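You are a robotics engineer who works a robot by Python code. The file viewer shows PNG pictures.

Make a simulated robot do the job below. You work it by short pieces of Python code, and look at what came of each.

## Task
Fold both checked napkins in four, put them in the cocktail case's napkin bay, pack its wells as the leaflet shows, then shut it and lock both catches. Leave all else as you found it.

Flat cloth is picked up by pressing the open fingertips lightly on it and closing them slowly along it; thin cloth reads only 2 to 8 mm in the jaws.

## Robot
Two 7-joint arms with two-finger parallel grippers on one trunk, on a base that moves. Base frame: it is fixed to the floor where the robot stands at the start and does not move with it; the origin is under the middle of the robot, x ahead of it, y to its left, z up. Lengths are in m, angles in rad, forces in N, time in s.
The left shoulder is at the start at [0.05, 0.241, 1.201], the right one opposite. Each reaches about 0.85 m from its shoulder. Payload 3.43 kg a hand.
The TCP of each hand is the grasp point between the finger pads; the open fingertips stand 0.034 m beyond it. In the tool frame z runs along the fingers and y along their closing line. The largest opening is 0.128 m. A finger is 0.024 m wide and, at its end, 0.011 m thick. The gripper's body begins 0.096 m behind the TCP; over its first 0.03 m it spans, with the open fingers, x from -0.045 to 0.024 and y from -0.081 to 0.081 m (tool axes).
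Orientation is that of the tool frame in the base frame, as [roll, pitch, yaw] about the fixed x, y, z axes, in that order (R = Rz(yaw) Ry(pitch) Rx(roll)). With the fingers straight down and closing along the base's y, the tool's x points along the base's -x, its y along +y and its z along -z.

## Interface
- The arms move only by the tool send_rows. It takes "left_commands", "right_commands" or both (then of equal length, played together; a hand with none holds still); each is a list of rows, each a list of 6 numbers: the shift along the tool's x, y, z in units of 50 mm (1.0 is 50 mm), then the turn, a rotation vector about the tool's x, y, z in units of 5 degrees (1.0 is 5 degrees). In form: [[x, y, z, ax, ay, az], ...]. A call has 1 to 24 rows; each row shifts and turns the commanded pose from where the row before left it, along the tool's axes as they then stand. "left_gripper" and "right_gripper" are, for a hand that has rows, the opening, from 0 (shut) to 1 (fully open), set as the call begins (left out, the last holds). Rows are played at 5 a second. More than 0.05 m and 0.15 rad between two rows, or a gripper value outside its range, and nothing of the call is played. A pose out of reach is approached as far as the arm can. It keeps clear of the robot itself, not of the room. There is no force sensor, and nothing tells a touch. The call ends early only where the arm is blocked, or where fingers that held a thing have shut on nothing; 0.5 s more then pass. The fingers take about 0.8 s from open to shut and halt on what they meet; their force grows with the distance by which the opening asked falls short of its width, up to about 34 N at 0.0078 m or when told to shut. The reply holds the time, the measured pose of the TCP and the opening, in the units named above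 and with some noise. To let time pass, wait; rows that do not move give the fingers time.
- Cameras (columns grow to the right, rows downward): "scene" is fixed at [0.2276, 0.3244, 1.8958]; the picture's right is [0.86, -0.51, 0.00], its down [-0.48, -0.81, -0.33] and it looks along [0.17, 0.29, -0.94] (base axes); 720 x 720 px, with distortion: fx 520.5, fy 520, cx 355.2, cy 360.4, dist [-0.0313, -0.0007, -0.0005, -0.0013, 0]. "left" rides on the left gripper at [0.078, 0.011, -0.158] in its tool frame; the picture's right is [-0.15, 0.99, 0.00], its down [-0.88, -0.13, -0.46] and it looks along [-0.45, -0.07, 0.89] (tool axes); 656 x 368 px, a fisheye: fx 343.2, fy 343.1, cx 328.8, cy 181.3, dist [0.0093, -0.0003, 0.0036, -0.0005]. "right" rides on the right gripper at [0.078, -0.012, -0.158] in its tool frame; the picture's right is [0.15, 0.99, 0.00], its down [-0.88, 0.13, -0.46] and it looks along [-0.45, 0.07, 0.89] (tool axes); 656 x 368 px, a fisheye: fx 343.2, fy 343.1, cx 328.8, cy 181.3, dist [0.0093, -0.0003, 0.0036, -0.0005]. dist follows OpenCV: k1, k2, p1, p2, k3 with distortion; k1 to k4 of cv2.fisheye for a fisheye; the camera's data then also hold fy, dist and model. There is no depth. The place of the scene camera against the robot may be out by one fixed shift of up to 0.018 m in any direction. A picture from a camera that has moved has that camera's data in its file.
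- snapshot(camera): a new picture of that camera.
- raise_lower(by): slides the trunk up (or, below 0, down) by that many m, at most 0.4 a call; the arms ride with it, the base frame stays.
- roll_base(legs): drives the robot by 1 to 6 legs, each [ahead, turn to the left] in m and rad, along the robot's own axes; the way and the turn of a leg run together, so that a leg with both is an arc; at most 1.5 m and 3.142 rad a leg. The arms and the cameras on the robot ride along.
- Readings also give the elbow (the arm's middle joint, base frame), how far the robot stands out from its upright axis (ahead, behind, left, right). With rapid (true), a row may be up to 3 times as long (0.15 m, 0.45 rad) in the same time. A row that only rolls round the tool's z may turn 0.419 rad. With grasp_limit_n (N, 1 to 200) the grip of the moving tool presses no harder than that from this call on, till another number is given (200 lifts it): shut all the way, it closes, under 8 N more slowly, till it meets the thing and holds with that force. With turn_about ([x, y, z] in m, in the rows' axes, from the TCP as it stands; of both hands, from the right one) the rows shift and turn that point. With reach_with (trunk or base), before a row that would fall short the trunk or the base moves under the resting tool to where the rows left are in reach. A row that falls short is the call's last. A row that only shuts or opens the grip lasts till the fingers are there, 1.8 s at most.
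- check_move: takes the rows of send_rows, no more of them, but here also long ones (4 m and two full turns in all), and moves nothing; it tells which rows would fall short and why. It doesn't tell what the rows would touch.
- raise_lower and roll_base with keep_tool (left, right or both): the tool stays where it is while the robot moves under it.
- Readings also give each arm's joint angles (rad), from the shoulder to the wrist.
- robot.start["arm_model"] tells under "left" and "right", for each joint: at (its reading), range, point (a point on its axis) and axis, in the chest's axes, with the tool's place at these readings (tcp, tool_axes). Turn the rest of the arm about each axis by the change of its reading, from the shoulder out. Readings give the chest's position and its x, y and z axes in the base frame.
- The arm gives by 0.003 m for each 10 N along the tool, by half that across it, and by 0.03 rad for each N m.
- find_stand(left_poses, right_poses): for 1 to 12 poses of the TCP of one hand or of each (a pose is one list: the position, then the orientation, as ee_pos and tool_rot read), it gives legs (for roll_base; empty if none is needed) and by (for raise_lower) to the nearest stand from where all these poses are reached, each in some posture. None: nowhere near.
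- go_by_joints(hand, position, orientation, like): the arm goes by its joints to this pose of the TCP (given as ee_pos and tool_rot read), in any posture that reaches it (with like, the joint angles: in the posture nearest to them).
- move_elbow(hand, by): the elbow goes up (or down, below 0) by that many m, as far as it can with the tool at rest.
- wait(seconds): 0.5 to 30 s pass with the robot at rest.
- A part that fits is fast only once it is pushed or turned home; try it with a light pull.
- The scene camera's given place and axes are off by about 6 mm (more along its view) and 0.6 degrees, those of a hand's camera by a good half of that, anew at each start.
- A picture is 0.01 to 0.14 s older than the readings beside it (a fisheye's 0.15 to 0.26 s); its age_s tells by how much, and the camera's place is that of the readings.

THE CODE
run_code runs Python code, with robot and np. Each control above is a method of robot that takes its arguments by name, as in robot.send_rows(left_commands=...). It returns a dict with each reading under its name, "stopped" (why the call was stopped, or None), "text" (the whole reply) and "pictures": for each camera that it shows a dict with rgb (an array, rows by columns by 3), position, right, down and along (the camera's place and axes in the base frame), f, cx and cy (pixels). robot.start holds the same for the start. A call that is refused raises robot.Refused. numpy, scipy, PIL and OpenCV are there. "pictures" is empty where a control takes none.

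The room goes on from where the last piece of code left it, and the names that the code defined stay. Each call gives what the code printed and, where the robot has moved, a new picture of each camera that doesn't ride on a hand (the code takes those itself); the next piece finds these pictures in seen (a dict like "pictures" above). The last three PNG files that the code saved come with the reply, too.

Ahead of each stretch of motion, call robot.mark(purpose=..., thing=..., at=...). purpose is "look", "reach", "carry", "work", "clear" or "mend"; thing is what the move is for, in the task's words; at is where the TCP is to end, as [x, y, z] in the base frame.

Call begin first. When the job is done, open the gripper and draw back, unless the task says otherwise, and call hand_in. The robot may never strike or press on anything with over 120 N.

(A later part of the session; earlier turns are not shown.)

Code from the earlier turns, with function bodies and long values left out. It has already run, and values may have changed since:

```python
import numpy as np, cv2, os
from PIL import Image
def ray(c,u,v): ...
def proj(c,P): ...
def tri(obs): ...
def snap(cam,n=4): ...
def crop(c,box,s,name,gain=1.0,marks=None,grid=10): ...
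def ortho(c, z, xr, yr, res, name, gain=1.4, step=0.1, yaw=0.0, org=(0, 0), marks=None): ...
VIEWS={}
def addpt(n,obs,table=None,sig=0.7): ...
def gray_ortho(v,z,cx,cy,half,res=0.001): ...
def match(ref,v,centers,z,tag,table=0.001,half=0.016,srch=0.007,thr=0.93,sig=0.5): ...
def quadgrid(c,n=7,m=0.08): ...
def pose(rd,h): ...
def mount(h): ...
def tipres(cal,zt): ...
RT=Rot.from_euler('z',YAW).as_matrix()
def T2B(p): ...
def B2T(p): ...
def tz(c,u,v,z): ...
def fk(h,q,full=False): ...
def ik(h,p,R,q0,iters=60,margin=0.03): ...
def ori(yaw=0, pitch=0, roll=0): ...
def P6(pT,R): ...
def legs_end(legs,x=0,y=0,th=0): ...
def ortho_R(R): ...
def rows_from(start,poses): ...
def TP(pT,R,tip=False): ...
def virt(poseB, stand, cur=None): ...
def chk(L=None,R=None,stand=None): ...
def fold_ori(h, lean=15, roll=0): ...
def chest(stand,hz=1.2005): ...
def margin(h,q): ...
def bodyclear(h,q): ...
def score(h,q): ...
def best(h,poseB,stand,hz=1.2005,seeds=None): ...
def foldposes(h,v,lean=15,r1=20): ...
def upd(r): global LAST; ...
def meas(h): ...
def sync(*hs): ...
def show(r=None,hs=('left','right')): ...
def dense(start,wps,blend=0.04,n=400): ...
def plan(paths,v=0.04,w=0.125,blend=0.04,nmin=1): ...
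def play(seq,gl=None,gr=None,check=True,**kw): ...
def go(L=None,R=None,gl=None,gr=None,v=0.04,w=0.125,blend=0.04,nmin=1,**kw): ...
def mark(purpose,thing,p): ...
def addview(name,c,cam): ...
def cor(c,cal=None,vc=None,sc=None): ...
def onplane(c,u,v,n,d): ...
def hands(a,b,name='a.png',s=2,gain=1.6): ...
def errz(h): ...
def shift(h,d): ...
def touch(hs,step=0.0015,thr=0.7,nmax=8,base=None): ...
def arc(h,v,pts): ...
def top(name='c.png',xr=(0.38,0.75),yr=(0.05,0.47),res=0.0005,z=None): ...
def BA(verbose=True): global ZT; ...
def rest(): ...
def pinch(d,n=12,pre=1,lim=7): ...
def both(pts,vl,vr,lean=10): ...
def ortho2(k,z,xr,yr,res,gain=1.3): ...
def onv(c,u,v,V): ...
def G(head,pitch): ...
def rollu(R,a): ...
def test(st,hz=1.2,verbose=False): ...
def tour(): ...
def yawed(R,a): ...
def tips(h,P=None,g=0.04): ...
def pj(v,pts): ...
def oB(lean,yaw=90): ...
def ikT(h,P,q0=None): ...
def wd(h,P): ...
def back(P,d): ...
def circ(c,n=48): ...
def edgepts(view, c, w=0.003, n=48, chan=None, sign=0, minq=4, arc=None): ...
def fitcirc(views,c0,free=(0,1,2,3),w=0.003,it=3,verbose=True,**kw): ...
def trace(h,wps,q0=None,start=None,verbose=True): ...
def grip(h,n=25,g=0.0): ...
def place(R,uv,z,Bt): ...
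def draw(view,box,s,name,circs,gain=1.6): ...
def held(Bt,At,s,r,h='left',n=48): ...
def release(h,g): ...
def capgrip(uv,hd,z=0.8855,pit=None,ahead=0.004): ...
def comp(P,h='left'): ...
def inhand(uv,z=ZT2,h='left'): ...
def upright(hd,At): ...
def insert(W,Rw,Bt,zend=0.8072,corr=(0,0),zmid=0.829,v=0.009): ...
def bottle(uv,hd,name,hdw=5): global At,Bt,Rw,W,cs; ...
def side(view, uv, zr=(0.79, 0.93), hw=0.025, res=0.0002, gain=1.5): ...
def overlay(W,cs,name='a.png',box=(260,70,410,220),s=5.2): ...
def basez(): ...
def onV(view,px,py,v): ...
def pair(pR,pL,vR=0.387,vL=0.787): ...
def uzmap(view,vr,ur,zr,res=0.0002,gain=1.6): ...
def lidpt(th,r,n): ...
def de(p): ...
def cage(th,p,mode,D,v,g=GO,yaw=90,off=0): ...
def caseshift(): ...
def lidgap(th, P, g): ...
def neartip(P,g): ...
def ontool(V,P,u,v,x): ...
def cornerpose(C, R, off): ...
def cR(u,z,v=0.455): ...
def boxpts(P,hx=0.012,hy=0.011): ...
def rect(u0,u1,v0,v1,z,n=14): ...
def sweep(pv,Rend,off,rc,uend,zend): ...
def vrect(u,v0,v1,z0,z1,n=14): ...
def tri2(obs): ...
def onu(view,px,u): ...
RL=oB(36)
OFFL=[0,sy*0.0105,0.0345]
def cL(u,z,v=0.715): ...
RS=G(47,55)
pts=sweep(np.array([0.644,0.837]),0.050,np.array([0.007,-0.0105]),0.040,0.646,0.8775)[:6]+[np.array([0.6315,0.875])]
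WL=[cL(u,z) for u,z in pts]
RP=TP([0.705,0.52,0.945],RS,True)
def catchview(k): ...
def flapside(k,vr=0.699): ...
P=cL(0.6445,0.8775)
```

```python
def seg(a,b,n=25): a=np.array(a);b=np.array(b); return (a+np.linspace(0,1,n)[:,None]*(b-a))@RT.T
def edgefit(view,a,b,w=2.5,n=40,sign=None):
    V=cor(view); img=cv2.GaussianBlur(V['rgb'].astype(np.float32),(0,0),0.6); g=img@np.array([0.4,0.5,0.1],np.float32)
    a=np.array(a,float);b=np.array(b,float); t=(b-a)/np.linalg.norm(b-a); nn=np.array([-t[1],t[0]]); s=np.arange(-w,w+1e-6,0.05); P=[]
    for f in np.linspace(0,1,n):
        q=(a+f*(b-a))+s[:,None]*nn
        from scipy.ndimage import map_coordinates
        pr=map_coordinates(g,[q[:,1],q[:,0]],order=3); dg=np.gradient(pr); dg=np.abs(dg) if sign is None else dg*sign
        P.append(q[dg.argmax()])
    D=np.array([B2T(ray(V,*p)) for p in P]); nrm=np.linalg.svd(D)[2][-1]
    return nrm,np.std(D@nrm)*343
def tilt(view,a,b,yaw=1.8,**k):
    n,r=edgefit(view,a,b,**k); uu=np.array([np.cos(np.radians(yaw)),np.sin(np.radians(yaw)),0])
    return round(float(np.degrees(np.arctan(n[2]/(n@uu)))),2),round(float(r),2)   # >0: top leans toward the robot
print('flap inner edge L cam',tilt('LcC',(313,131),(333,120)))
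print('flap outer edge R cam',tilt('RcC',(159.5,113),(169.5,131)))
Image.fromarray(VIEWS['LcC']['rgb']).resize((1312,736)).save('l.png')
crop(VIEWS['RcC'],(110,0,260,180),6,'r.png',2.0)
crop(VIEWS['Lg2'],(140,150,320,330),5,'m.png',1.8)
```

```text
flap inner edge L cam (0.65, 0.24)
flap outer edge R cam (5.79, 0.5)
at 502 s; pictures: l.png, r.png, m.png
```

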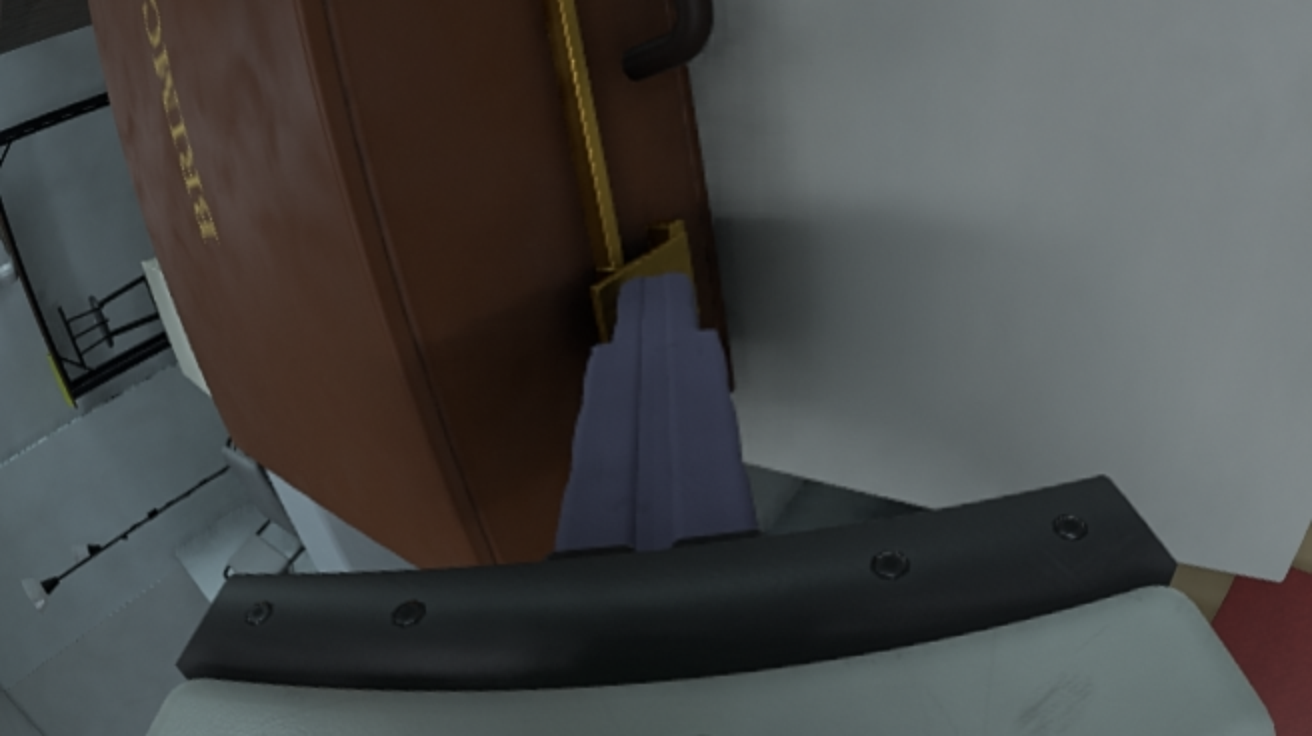

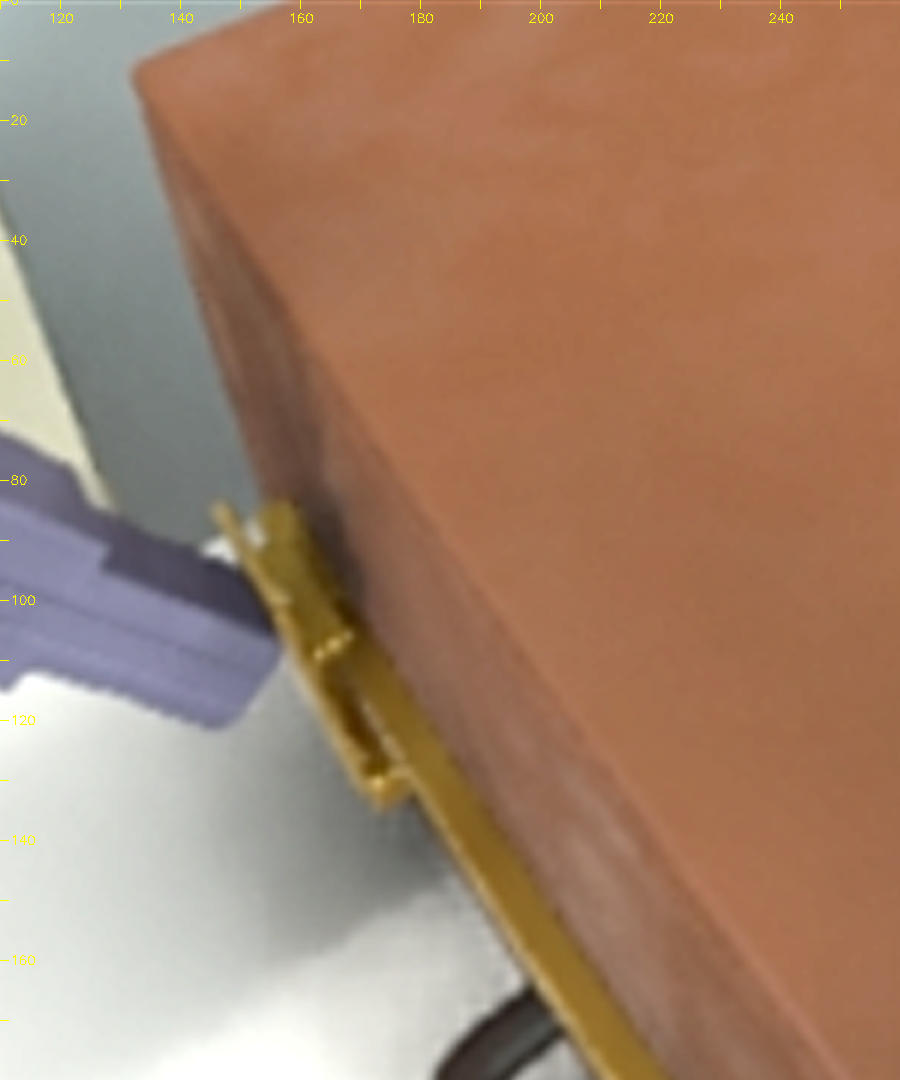

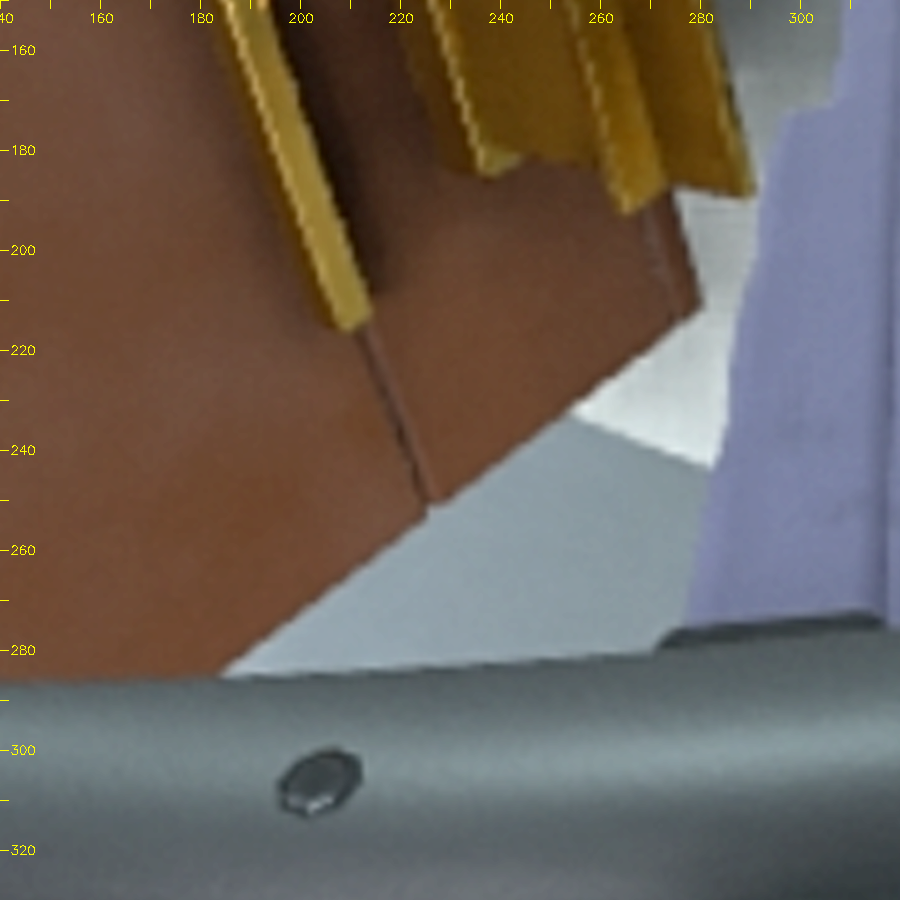

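```python
print(B2T(cor('RcC')['position']),B2T(cor('LcC')['position']))
print('case corner edge R cam',tilt('RcC',(135.5,24),(152.5,77)))
print('case corner edge Lg2 base',tilt('Lg2',(232,248),(275,215)),'lid',tilt('Lg2',(188,281),(222,256)))
for k in 'ABC':
    pass
print('R cam flap lower',tilt('RcC',(160.5,115),(168.5,129.5),w=1.5),'upper',tilt('RcC',(147,88),(151,95.5),w=1.5))
ims=[uzmap(k,(0.6999,0.7001),(0.58,0.67),(0.81,0.91),res=0.00017,gain=2.0) for k in('Rh','RcA','RcC')]
Image.fromarray(np.hstack(ims)).save('m.png')
ims=[uzmap(k,(0.6989,0.6991),(0.58,0.67),(0.81,0.91),res=0.00017,gain=2.0) for k in('Lg2','LcA','LcC')]
Image.fromarray(np.hstack(ims)).save('l.png')
```

```text
[0.6164 0.4422 1.1355] [0.5103 0.6328 1.0233]
case corner edge R cam (-0.01, 0.16)
case corner edge Lg2 base (0.26, 0.15) lid (-0.12, 0.09)
R cam flap lower (2.07, 0.58) upper (-0.2, 0.75)
at 502 s; pictures: m.png, l.png
```

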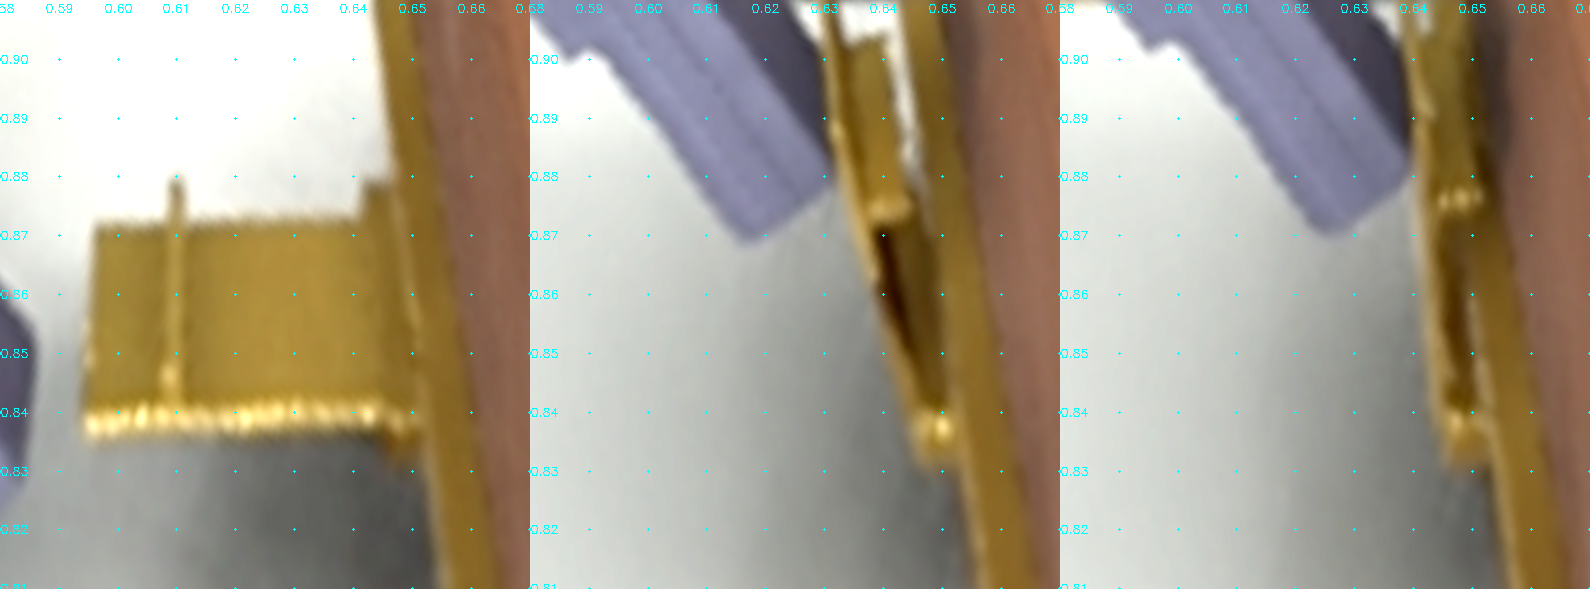

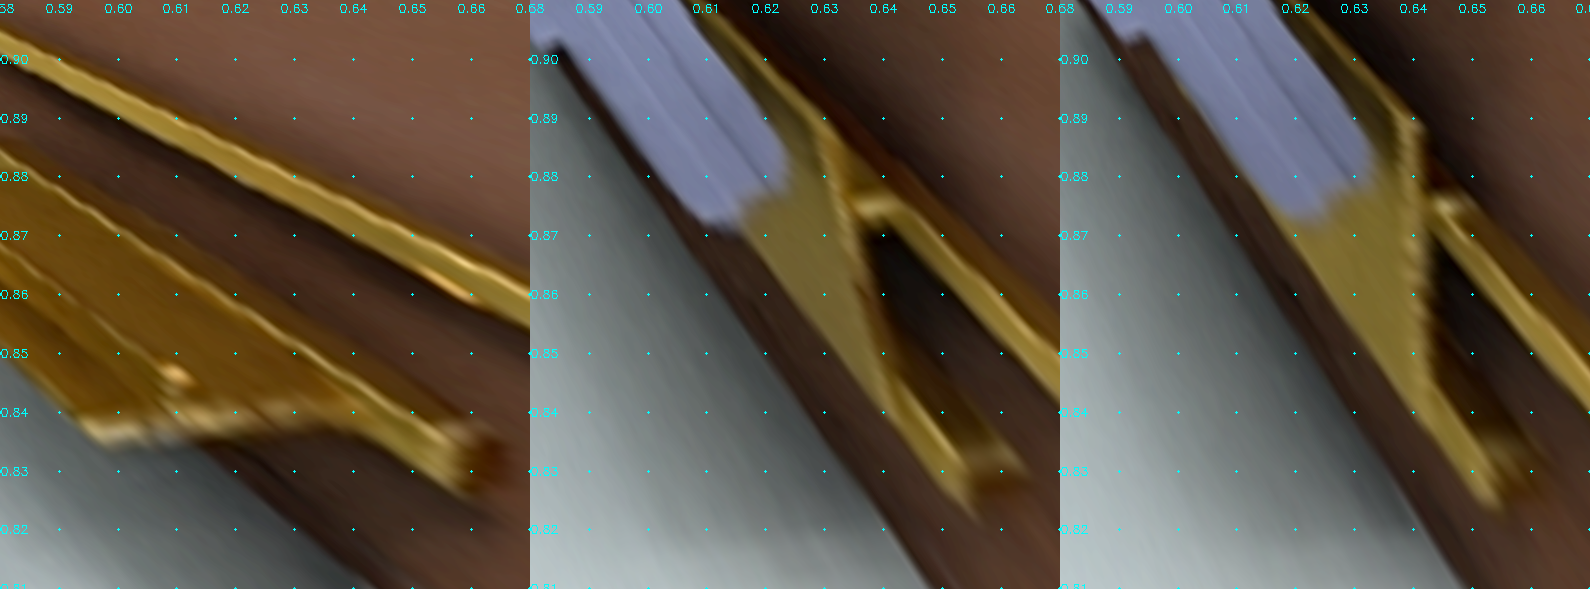

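```python
P=cL(0.6495,0.872); mark('work','left catch',P)
go(L=P,v=0.003)
catchview('D')
ims=[uzmap(k,(0.6999,0.7001),(0.62,0.67),(0.82,0.91),res=0.00015,gain=2.0) for k in('RcC','RcD')]+[uzmap(k,(0.6989,0.6991),(0.62,0.67),(0.82,0.91),res=0.00015,gain=2.0) for k in('LcC','LcD')]
Image.fromarray(np.hstack(ims)).save('m.png')
```

```text
left tcp [0.6133 0.714  0.899 ] tip [0.6332 0.7139 0.8714] err mm [-7.4 -1.   5.3] deg [-0.2  0.2  0.1] grip 0.0 q [ 0.91  1.86 -1.46  2.11 -2.28  0.56 -0.6 ]
right tcp [0.683  0.501  0.9789] tip [0.7025 0.5218 0.9603] err mm [-3.   1.3 14.4] deg [ 1.2 -1.5  0.2] grip 0.001 q [ 1.29 -0.29 -1.55  1.09 -2.33  0.63  0.57]
t 502.8 chest [0.1182 0.2984 1.2012]
corner [0.642  0.7139 0.8771]
case shift mm [([19.7, 13.0], 0.59), ([14.4, 16.0], -0.05), ([25.0, 9.9], 0.79)]
at 503 s; pictures: scene, l.png, m.png
```

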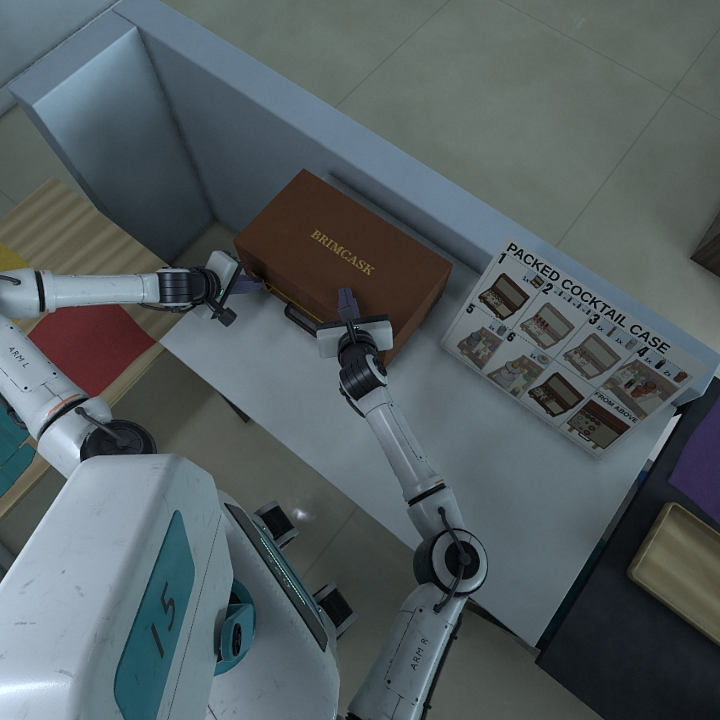

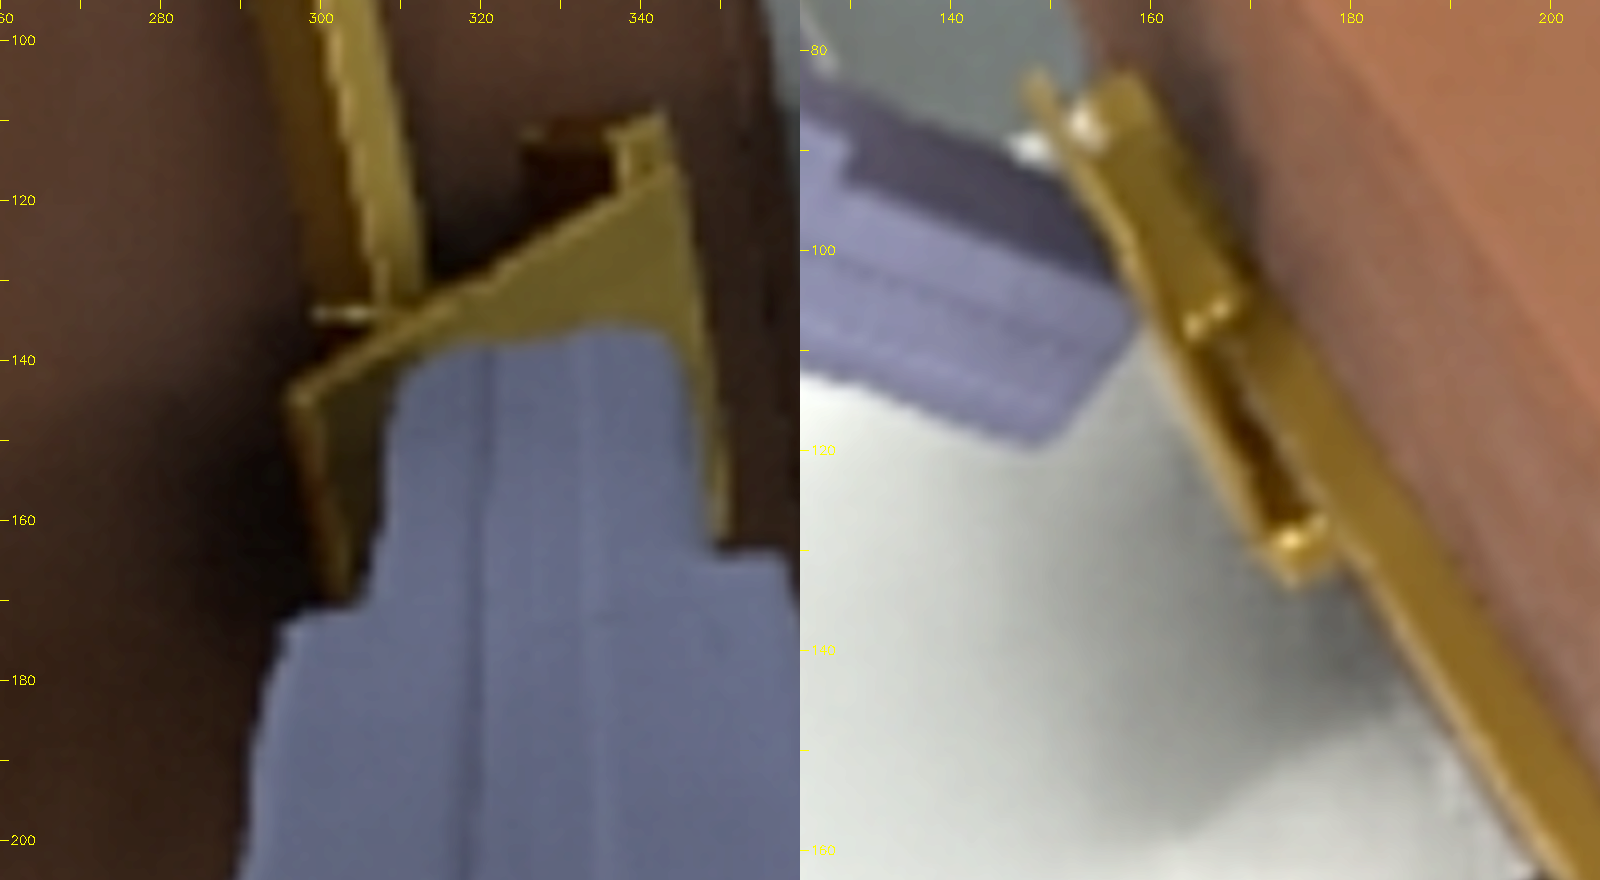

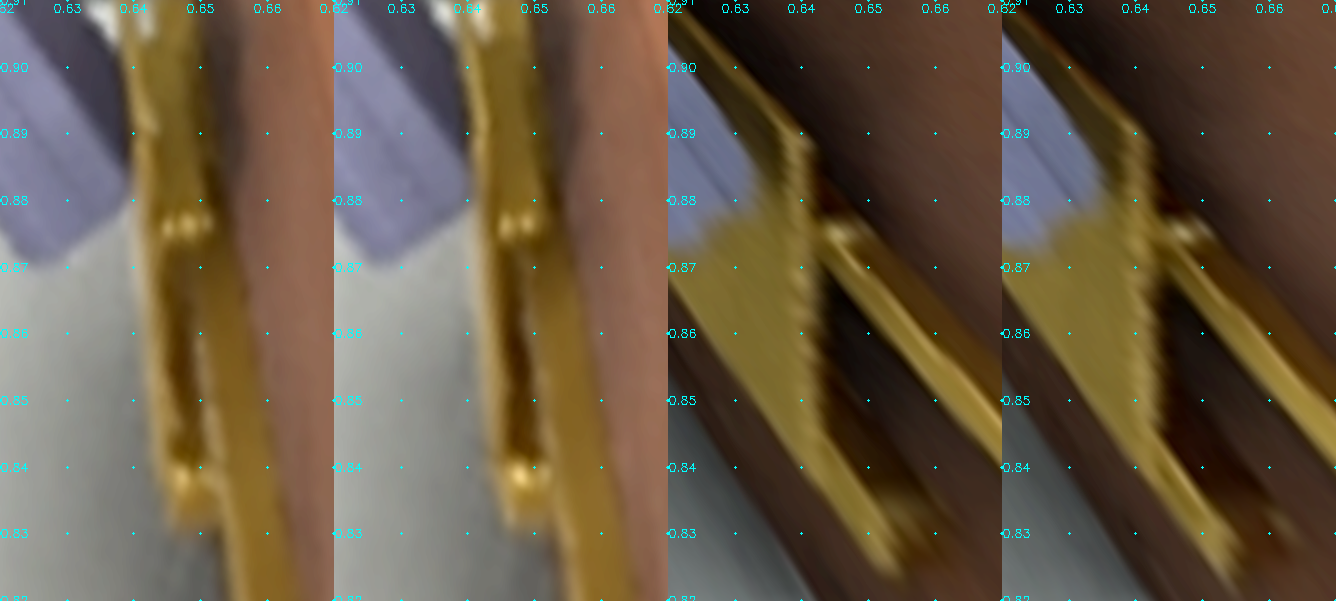

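```python
def state(k,prev):
    catchview(k)
    ims=[uzmap(j,(0.6999,0.7001),(0.62,0.67),(0.82,0.91),res=0.00015,gain=2.0) for j in('Rc'+prev,'Rc'+k)]+[uzmap(j,(0.6989,0.6991),(0.62,0.67),(0.82,0.91),res=0.00015,gain=2.0) for j in('Lc'+prev,'Lc'+k)]
    Image.fromarray(np.hstack(ims)).save('m.png')
P=cL(0.6555,0.8695); mark('work','left catch',P)
go(L=P,v=0.003)
state('E','D')
```

```text
left tcp [0.6222 0.7147 0.8988] tip [0.6423 0.7147 0.8714] err mm [-4.5 -0.3  7.6] deg [-0.1 -0.2  0.1] grip 0.0 q [ 0.91  1.84 -1.45  2.09 -2.28  0.56 -0.6 ]
right tcp [0.6836 0.5011 0.9789] tip [0.703  0.5219 0.9603] err mm [-2.4  1.4 14.4] deg [ 1.2 -1.5  0.3] grip 0.001 q [ 1.29 -0.29 -1.55  1.1  -2.33  0.63  0.57]
t 504.2 chest [0.119  0.2986 1.2011]
corner [0.651  0.7148 0.8771]
case shift mm [([-2.0, -2.5], 0.57), ([11.8, -25.7], -0.08), ([25.0, 9.9], 0.78)]
at 505 s; pictures: scene, l.png, m.png
```

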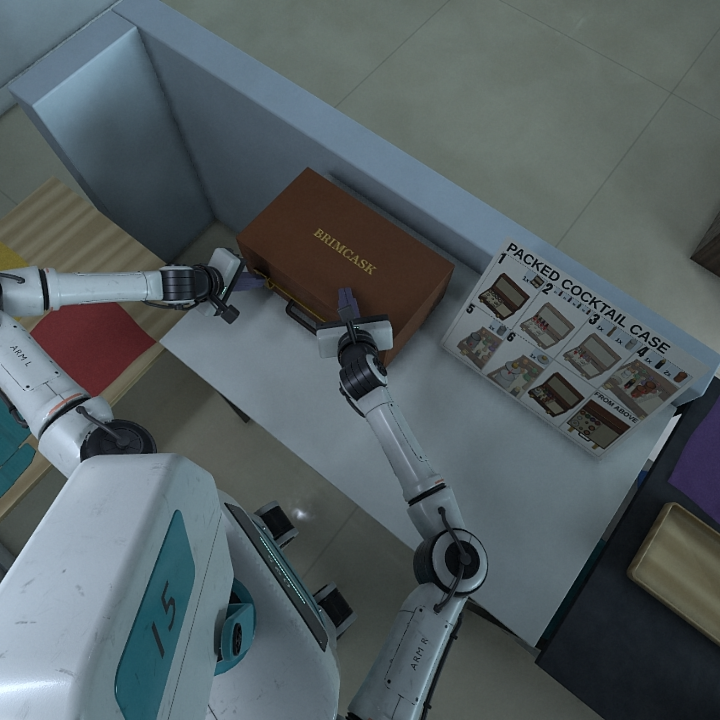

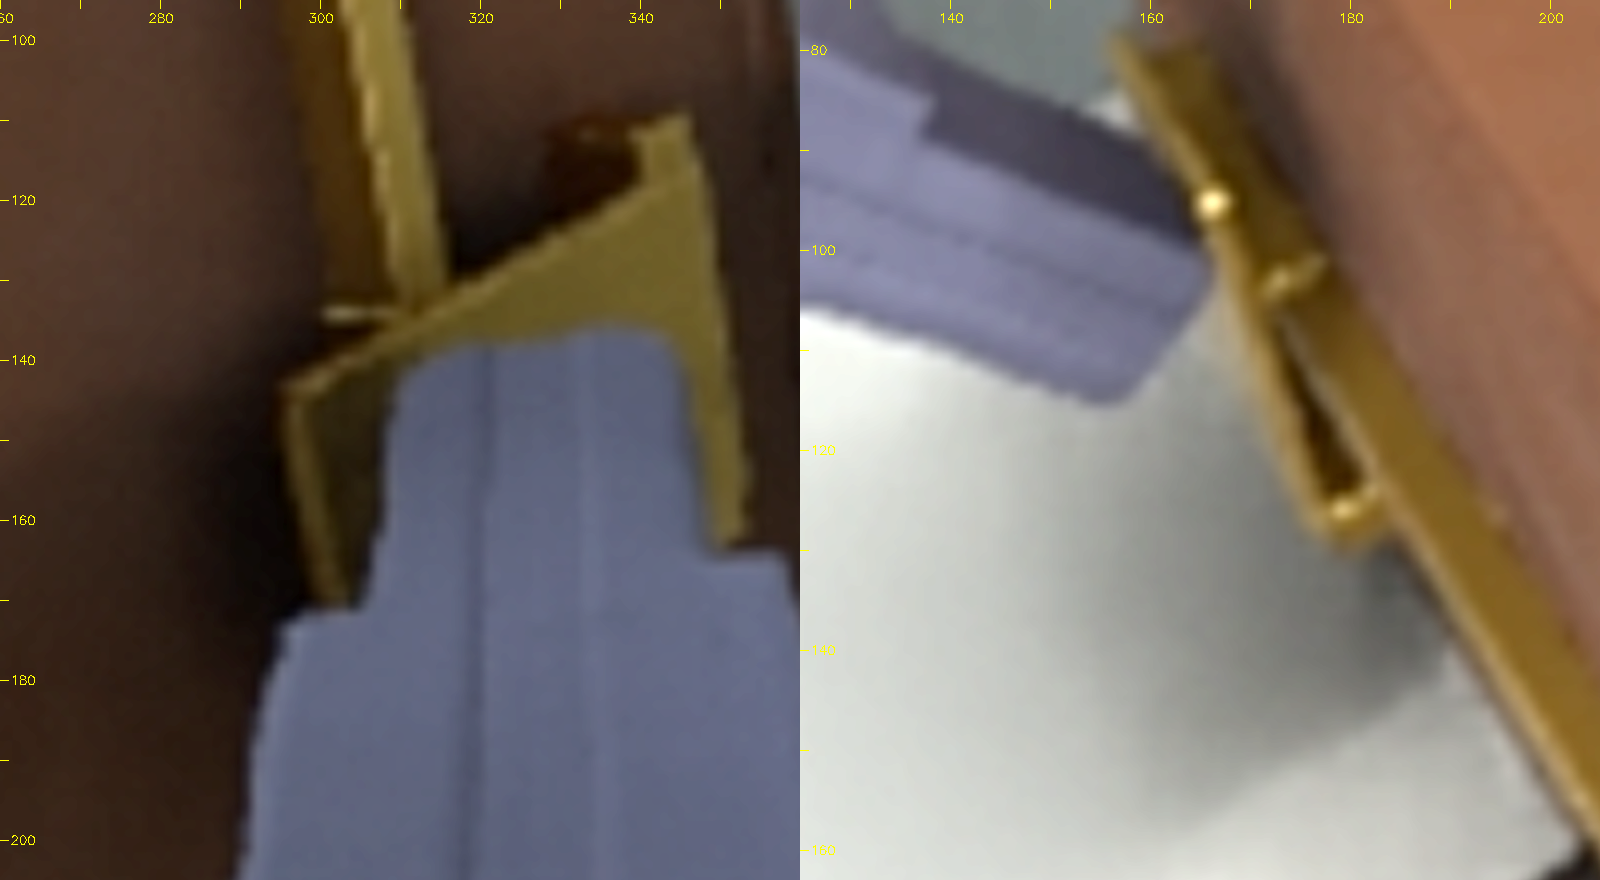

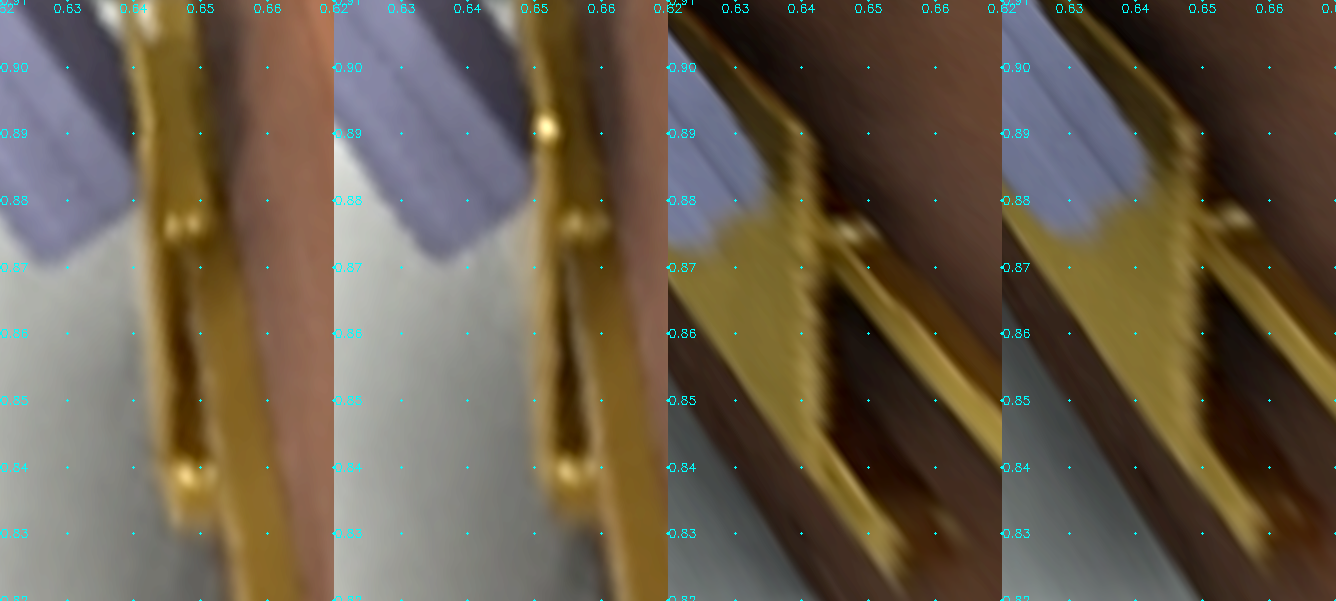

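```python
def handpts(h,P,g=0.0):
    s=1 if h=='left' else -1
    pts=[[x,y,z] for x in(-0.045,0.024) for y in np.linspace(-0.081,0.081,7) for z in(-0.096,-0.126,-0.16)]
    pts+=[[0.078+a,s*0.011+b,-0.165+c] for a in(-0.02,0.025) for b in(-0.022,0.022) for c in(-0.03,0.015)]
    pts+=[[0.04*np.cos(t),0.04*np.sin(t),z] for t in np.linspace(0,6.28,8) for z in(-0.19,-0.23,-0.28)]
    pts+=[[x,y*(g/2+0.012),z] for x in(-0.012,0.012) for y in(-1,1) for z in(0.036,0,-0.04,-0.08)]
    return P[0]+np.array(pts)@P[1].T
WL=[cL(0.642,0.879),cL(0.615,0.90,0.712),TP([0.615,0.69,0.995],RL,True),TP([0.755,0.59,0.995],RL,True),TP([0.77,0.575,0.96],RL,True)]
WR=[TP([0.70,0.515,0.99],RS,True),TP([0.615,0.45,0.98],G(40,48),True),TP([0.60,0.445,0.90],G(32,42),True),cR(0.636,0.882,0.455)]
seq=plan({'left':WL,'right':WR},0.028,0.125,0.025)
from scipy.spatial.distance import cdist
print(len(seq['left']),[round(cdist(handpts('left',a),handpts('right',b)).min(),3) for a,b in zip(seq['left'],seq['right'])])
print('at push',cdist(handpts('left',TP([0.77,0.575,0.955],RL,True)),handpts('right',cR(0.655,0.88,0.455))).min())
trace('left',WL); trace('right',WR)
print(chk(seq['left'][:24],seq['right'][:24])['text'][:300])
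for h in('left','right'): print(h,[B2T(p[0]+p[1][:,2]*0.034).round(3).tolist() for p in seq[h]])
```

```text
15 [np.float64(0.115), np.float64(0.122), np.float64(0.127), np.float64(0.12), np.float64(0.118), np.float64(0.123), np.float64(0.114), np.float64(0.104), np.float64(0.105), np.float64(0.091), np.float64(0.078), np.float64(0.078), np.float64(0.073), np.float64(0.062), np.float64(0.057)]
at push 0.04460113582547054
max e 0.0003 end q [ 0.94  1.24 -0.89  1.9  -2.2   1.27 -0.71] qmin [ 0.9   1.24 -1.46  1.9  -2.3   0.56 -0.8 ] elbow [0.393 0.779 1.143] wrist [0.611 0.575 1.178]
max e 0.0003 end q [ 1.23 -0.24 -1.64  1.39 -2.49  1.12  1.04] qmin [ 1.23 -0.3  -1.64  1.07 -2.51  0.64  0.55] elbow [0.407 0.079 1.101] wrist [0.472 0.372 1.082]
every row is in reach
left [[0.639, 0.715, 0.869], [0.624, 0.714, 0.88], [0.608, 0.71, 0.901], [0.609, 0.705, 0.928], [0.611, 0.699, 0.954], [0.615, 0.693, 0.98], [0.631, 0.679, 0.995], [0.653, 0.663, 0.995], [0.675, 0.647, 0.995], [0.696, 0.632, 0.995], [0.718, 0.616, 0.995], [0.74, 0.6, 0.995], [0.759, 0.586, 0.984], [0.767, 0.578, 0.968], [0.77, 0.575, 0.96]]
right [[0.704, 0.519, 0.952], [0.703, 0.518, 0.965], [0.698, 0.514, 0.982], [0.684, 0.503, 0.988], [0.669, 0.491, 0.986], [0.653, 0.479, 0.984], [0.638, 0.468, 0.983], [0.623, 0.456, 0.978], [0.613, 0.449, 0.963], [0.608, 0.448, 0.944], [0.605, 0.447, 0.925], [0.603, 0.446, 0.905], [0.61, 0.451, 0.889], [0.618, 0.456, 0.88], [0.622, 0.459, 0.875]]
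at 505 s; pictures: scene
```

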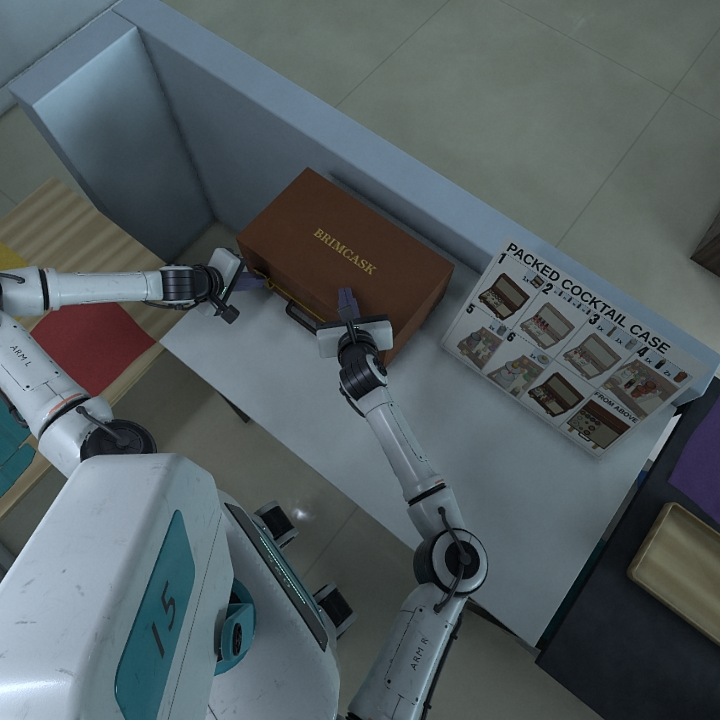

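```python
W=[cL(0.642,0.879),cL(0.618,0.897,0.712)]
mark('clear','left catch',W[-1])
go(L=W,v=0.014,blend=0.01)
state('F','E')
print('L inner edge',[tilt('Lc'+k,a,b,yaw=0) for k,a,b in(('E',(317,130),(338,119.5)),)])
```

```text
left tcp [0.5901 0.7108 0.9193] tip [0.6101 0.7108 0.8918] err mm [ 0.8 -1.2  0.6] deg [-0.2 -0.   0.1] grip 0.0 q [ 0.91  1.96 -1.44  2.22 -2.28  0.56 -0.59]
right tcp [0.6849 0.5018 0.9789] tip [0.7043 0.5227 0.9604] err mm [-1.1  2.2 14.4] deg [ 1.3 -1.5  0.3] grip 0.001 q [ 1.29 -0.29 -1.55  1.1  -2.33  0.63  0.57]
t 506.6 chest [0.1207 0.2993 1.201 ]
corner [0.6184 0.7108 0.8976]
case shift mm [([19.4, 12.0], 0.57), ([-11.8, 25.7], -0.01), ([25.7, 11.8], 0.78)]
L inner edge [(-0.25, 0.16)]
at 507 s; pictures: scene, l.png, m.png
```

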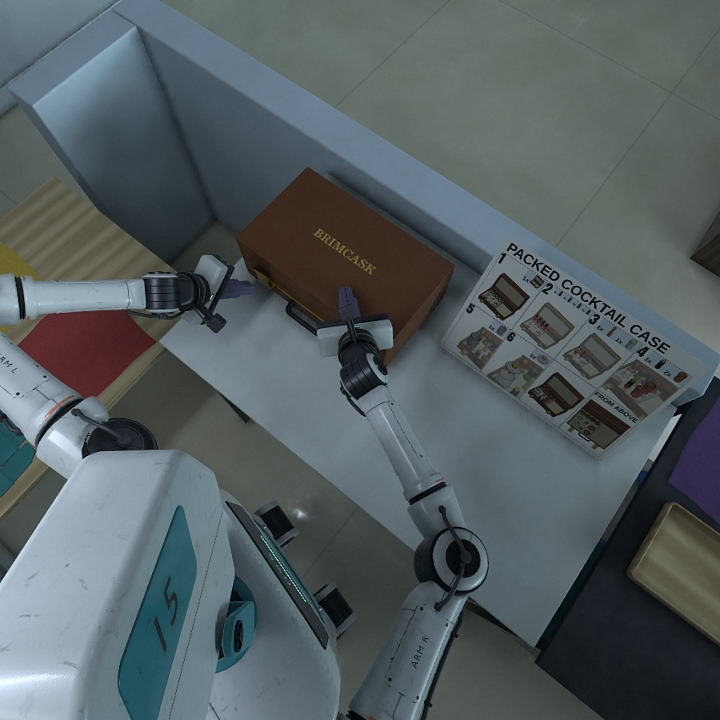

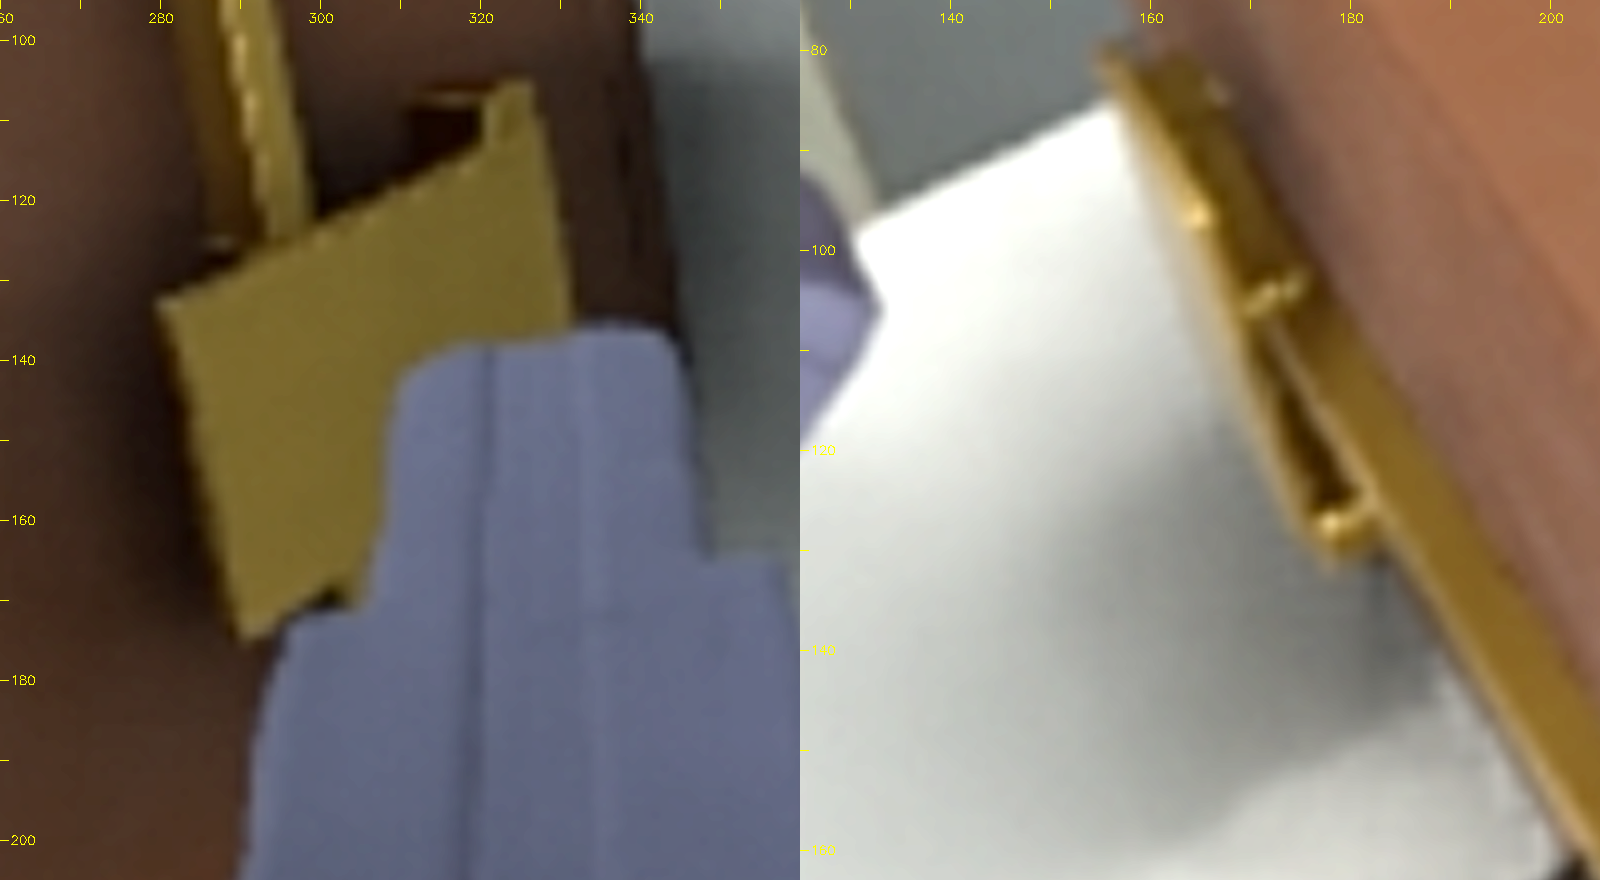

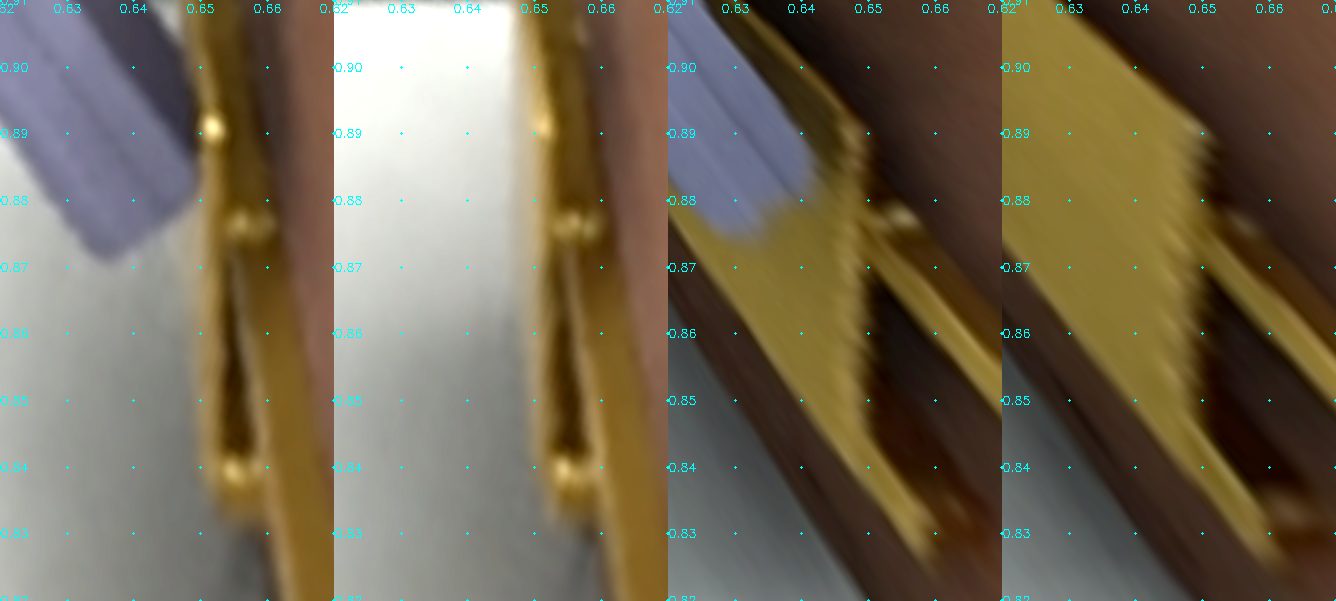

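```python
WL=[TP([0.615,0.69,0.995],RL,True),TP([0.76,0.595,0.995],RL,True),TP([0.775,0.582,0.958],RL,True)]
WR=[TP([0.70,0.515,0.99],RS,True),TP([0.615,0.45,0.98],G(40,48),True),TP([0.60,0.445,0.90],G(32,42),True),cR(0.636,0.882,0.455)]
seq=plan({'left':WL,'right':WR},0.026,0.125,0.025)
dm=[round(float(cdist(handpts('left',a),handpts('right',b)).min()),3) for a,b in zip(seq['left'],seq['right'])]; print(dm)
assert min(dm)>0.045
mark('reach','right catch',WR[-1])
play(seq)
show(); rest()
addview('Ri',snap('right',10),'right'); addview('Li',snap('left'),'left'); addview('S',snap('scene'),'scene')
draw('Ri',(290,80,410,180),9,'r.png',[(vrect(0.647,0.4415,0.4735,0.837,0.887,8),(255,0,255))],gain=1.5)
Image.fromarray(VIEWS['Li']['rgb']).resize((1312,736)).save('l.png')
```

```text
[0.124, 0.121, 0.116, 0.116, 0.119, 0.105, 0.097, 0.103, 0.09, 0.08, 0.082, 0.077, 0.066, 0.06]
left tcp [0.7557 0.5812 0.9852] tip [0.7756 0.5811 0.9577] err mm [ 0.7 -0.8 -0.3] deg [-0.2  0.1  0. ] grip 0.0 q [ 0.93  1.24 -0.88  1.87 -2.18  1.25 -0.74]
right tcp [0.6036 0.4483 0.9025] tip [0.6226 0.4592 0.8765] err mm [0.1 0.5 1.4] deg [-0.  -0.  -0.1] grip 0.001 q [ 1.23 -0.25 -1.63  1.39 -2.49  1.13  1.04]
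t 510.9 chest [0.1223 0.2999 1.2002]
at 511 s; pictures: scene, r.png, l.png
```

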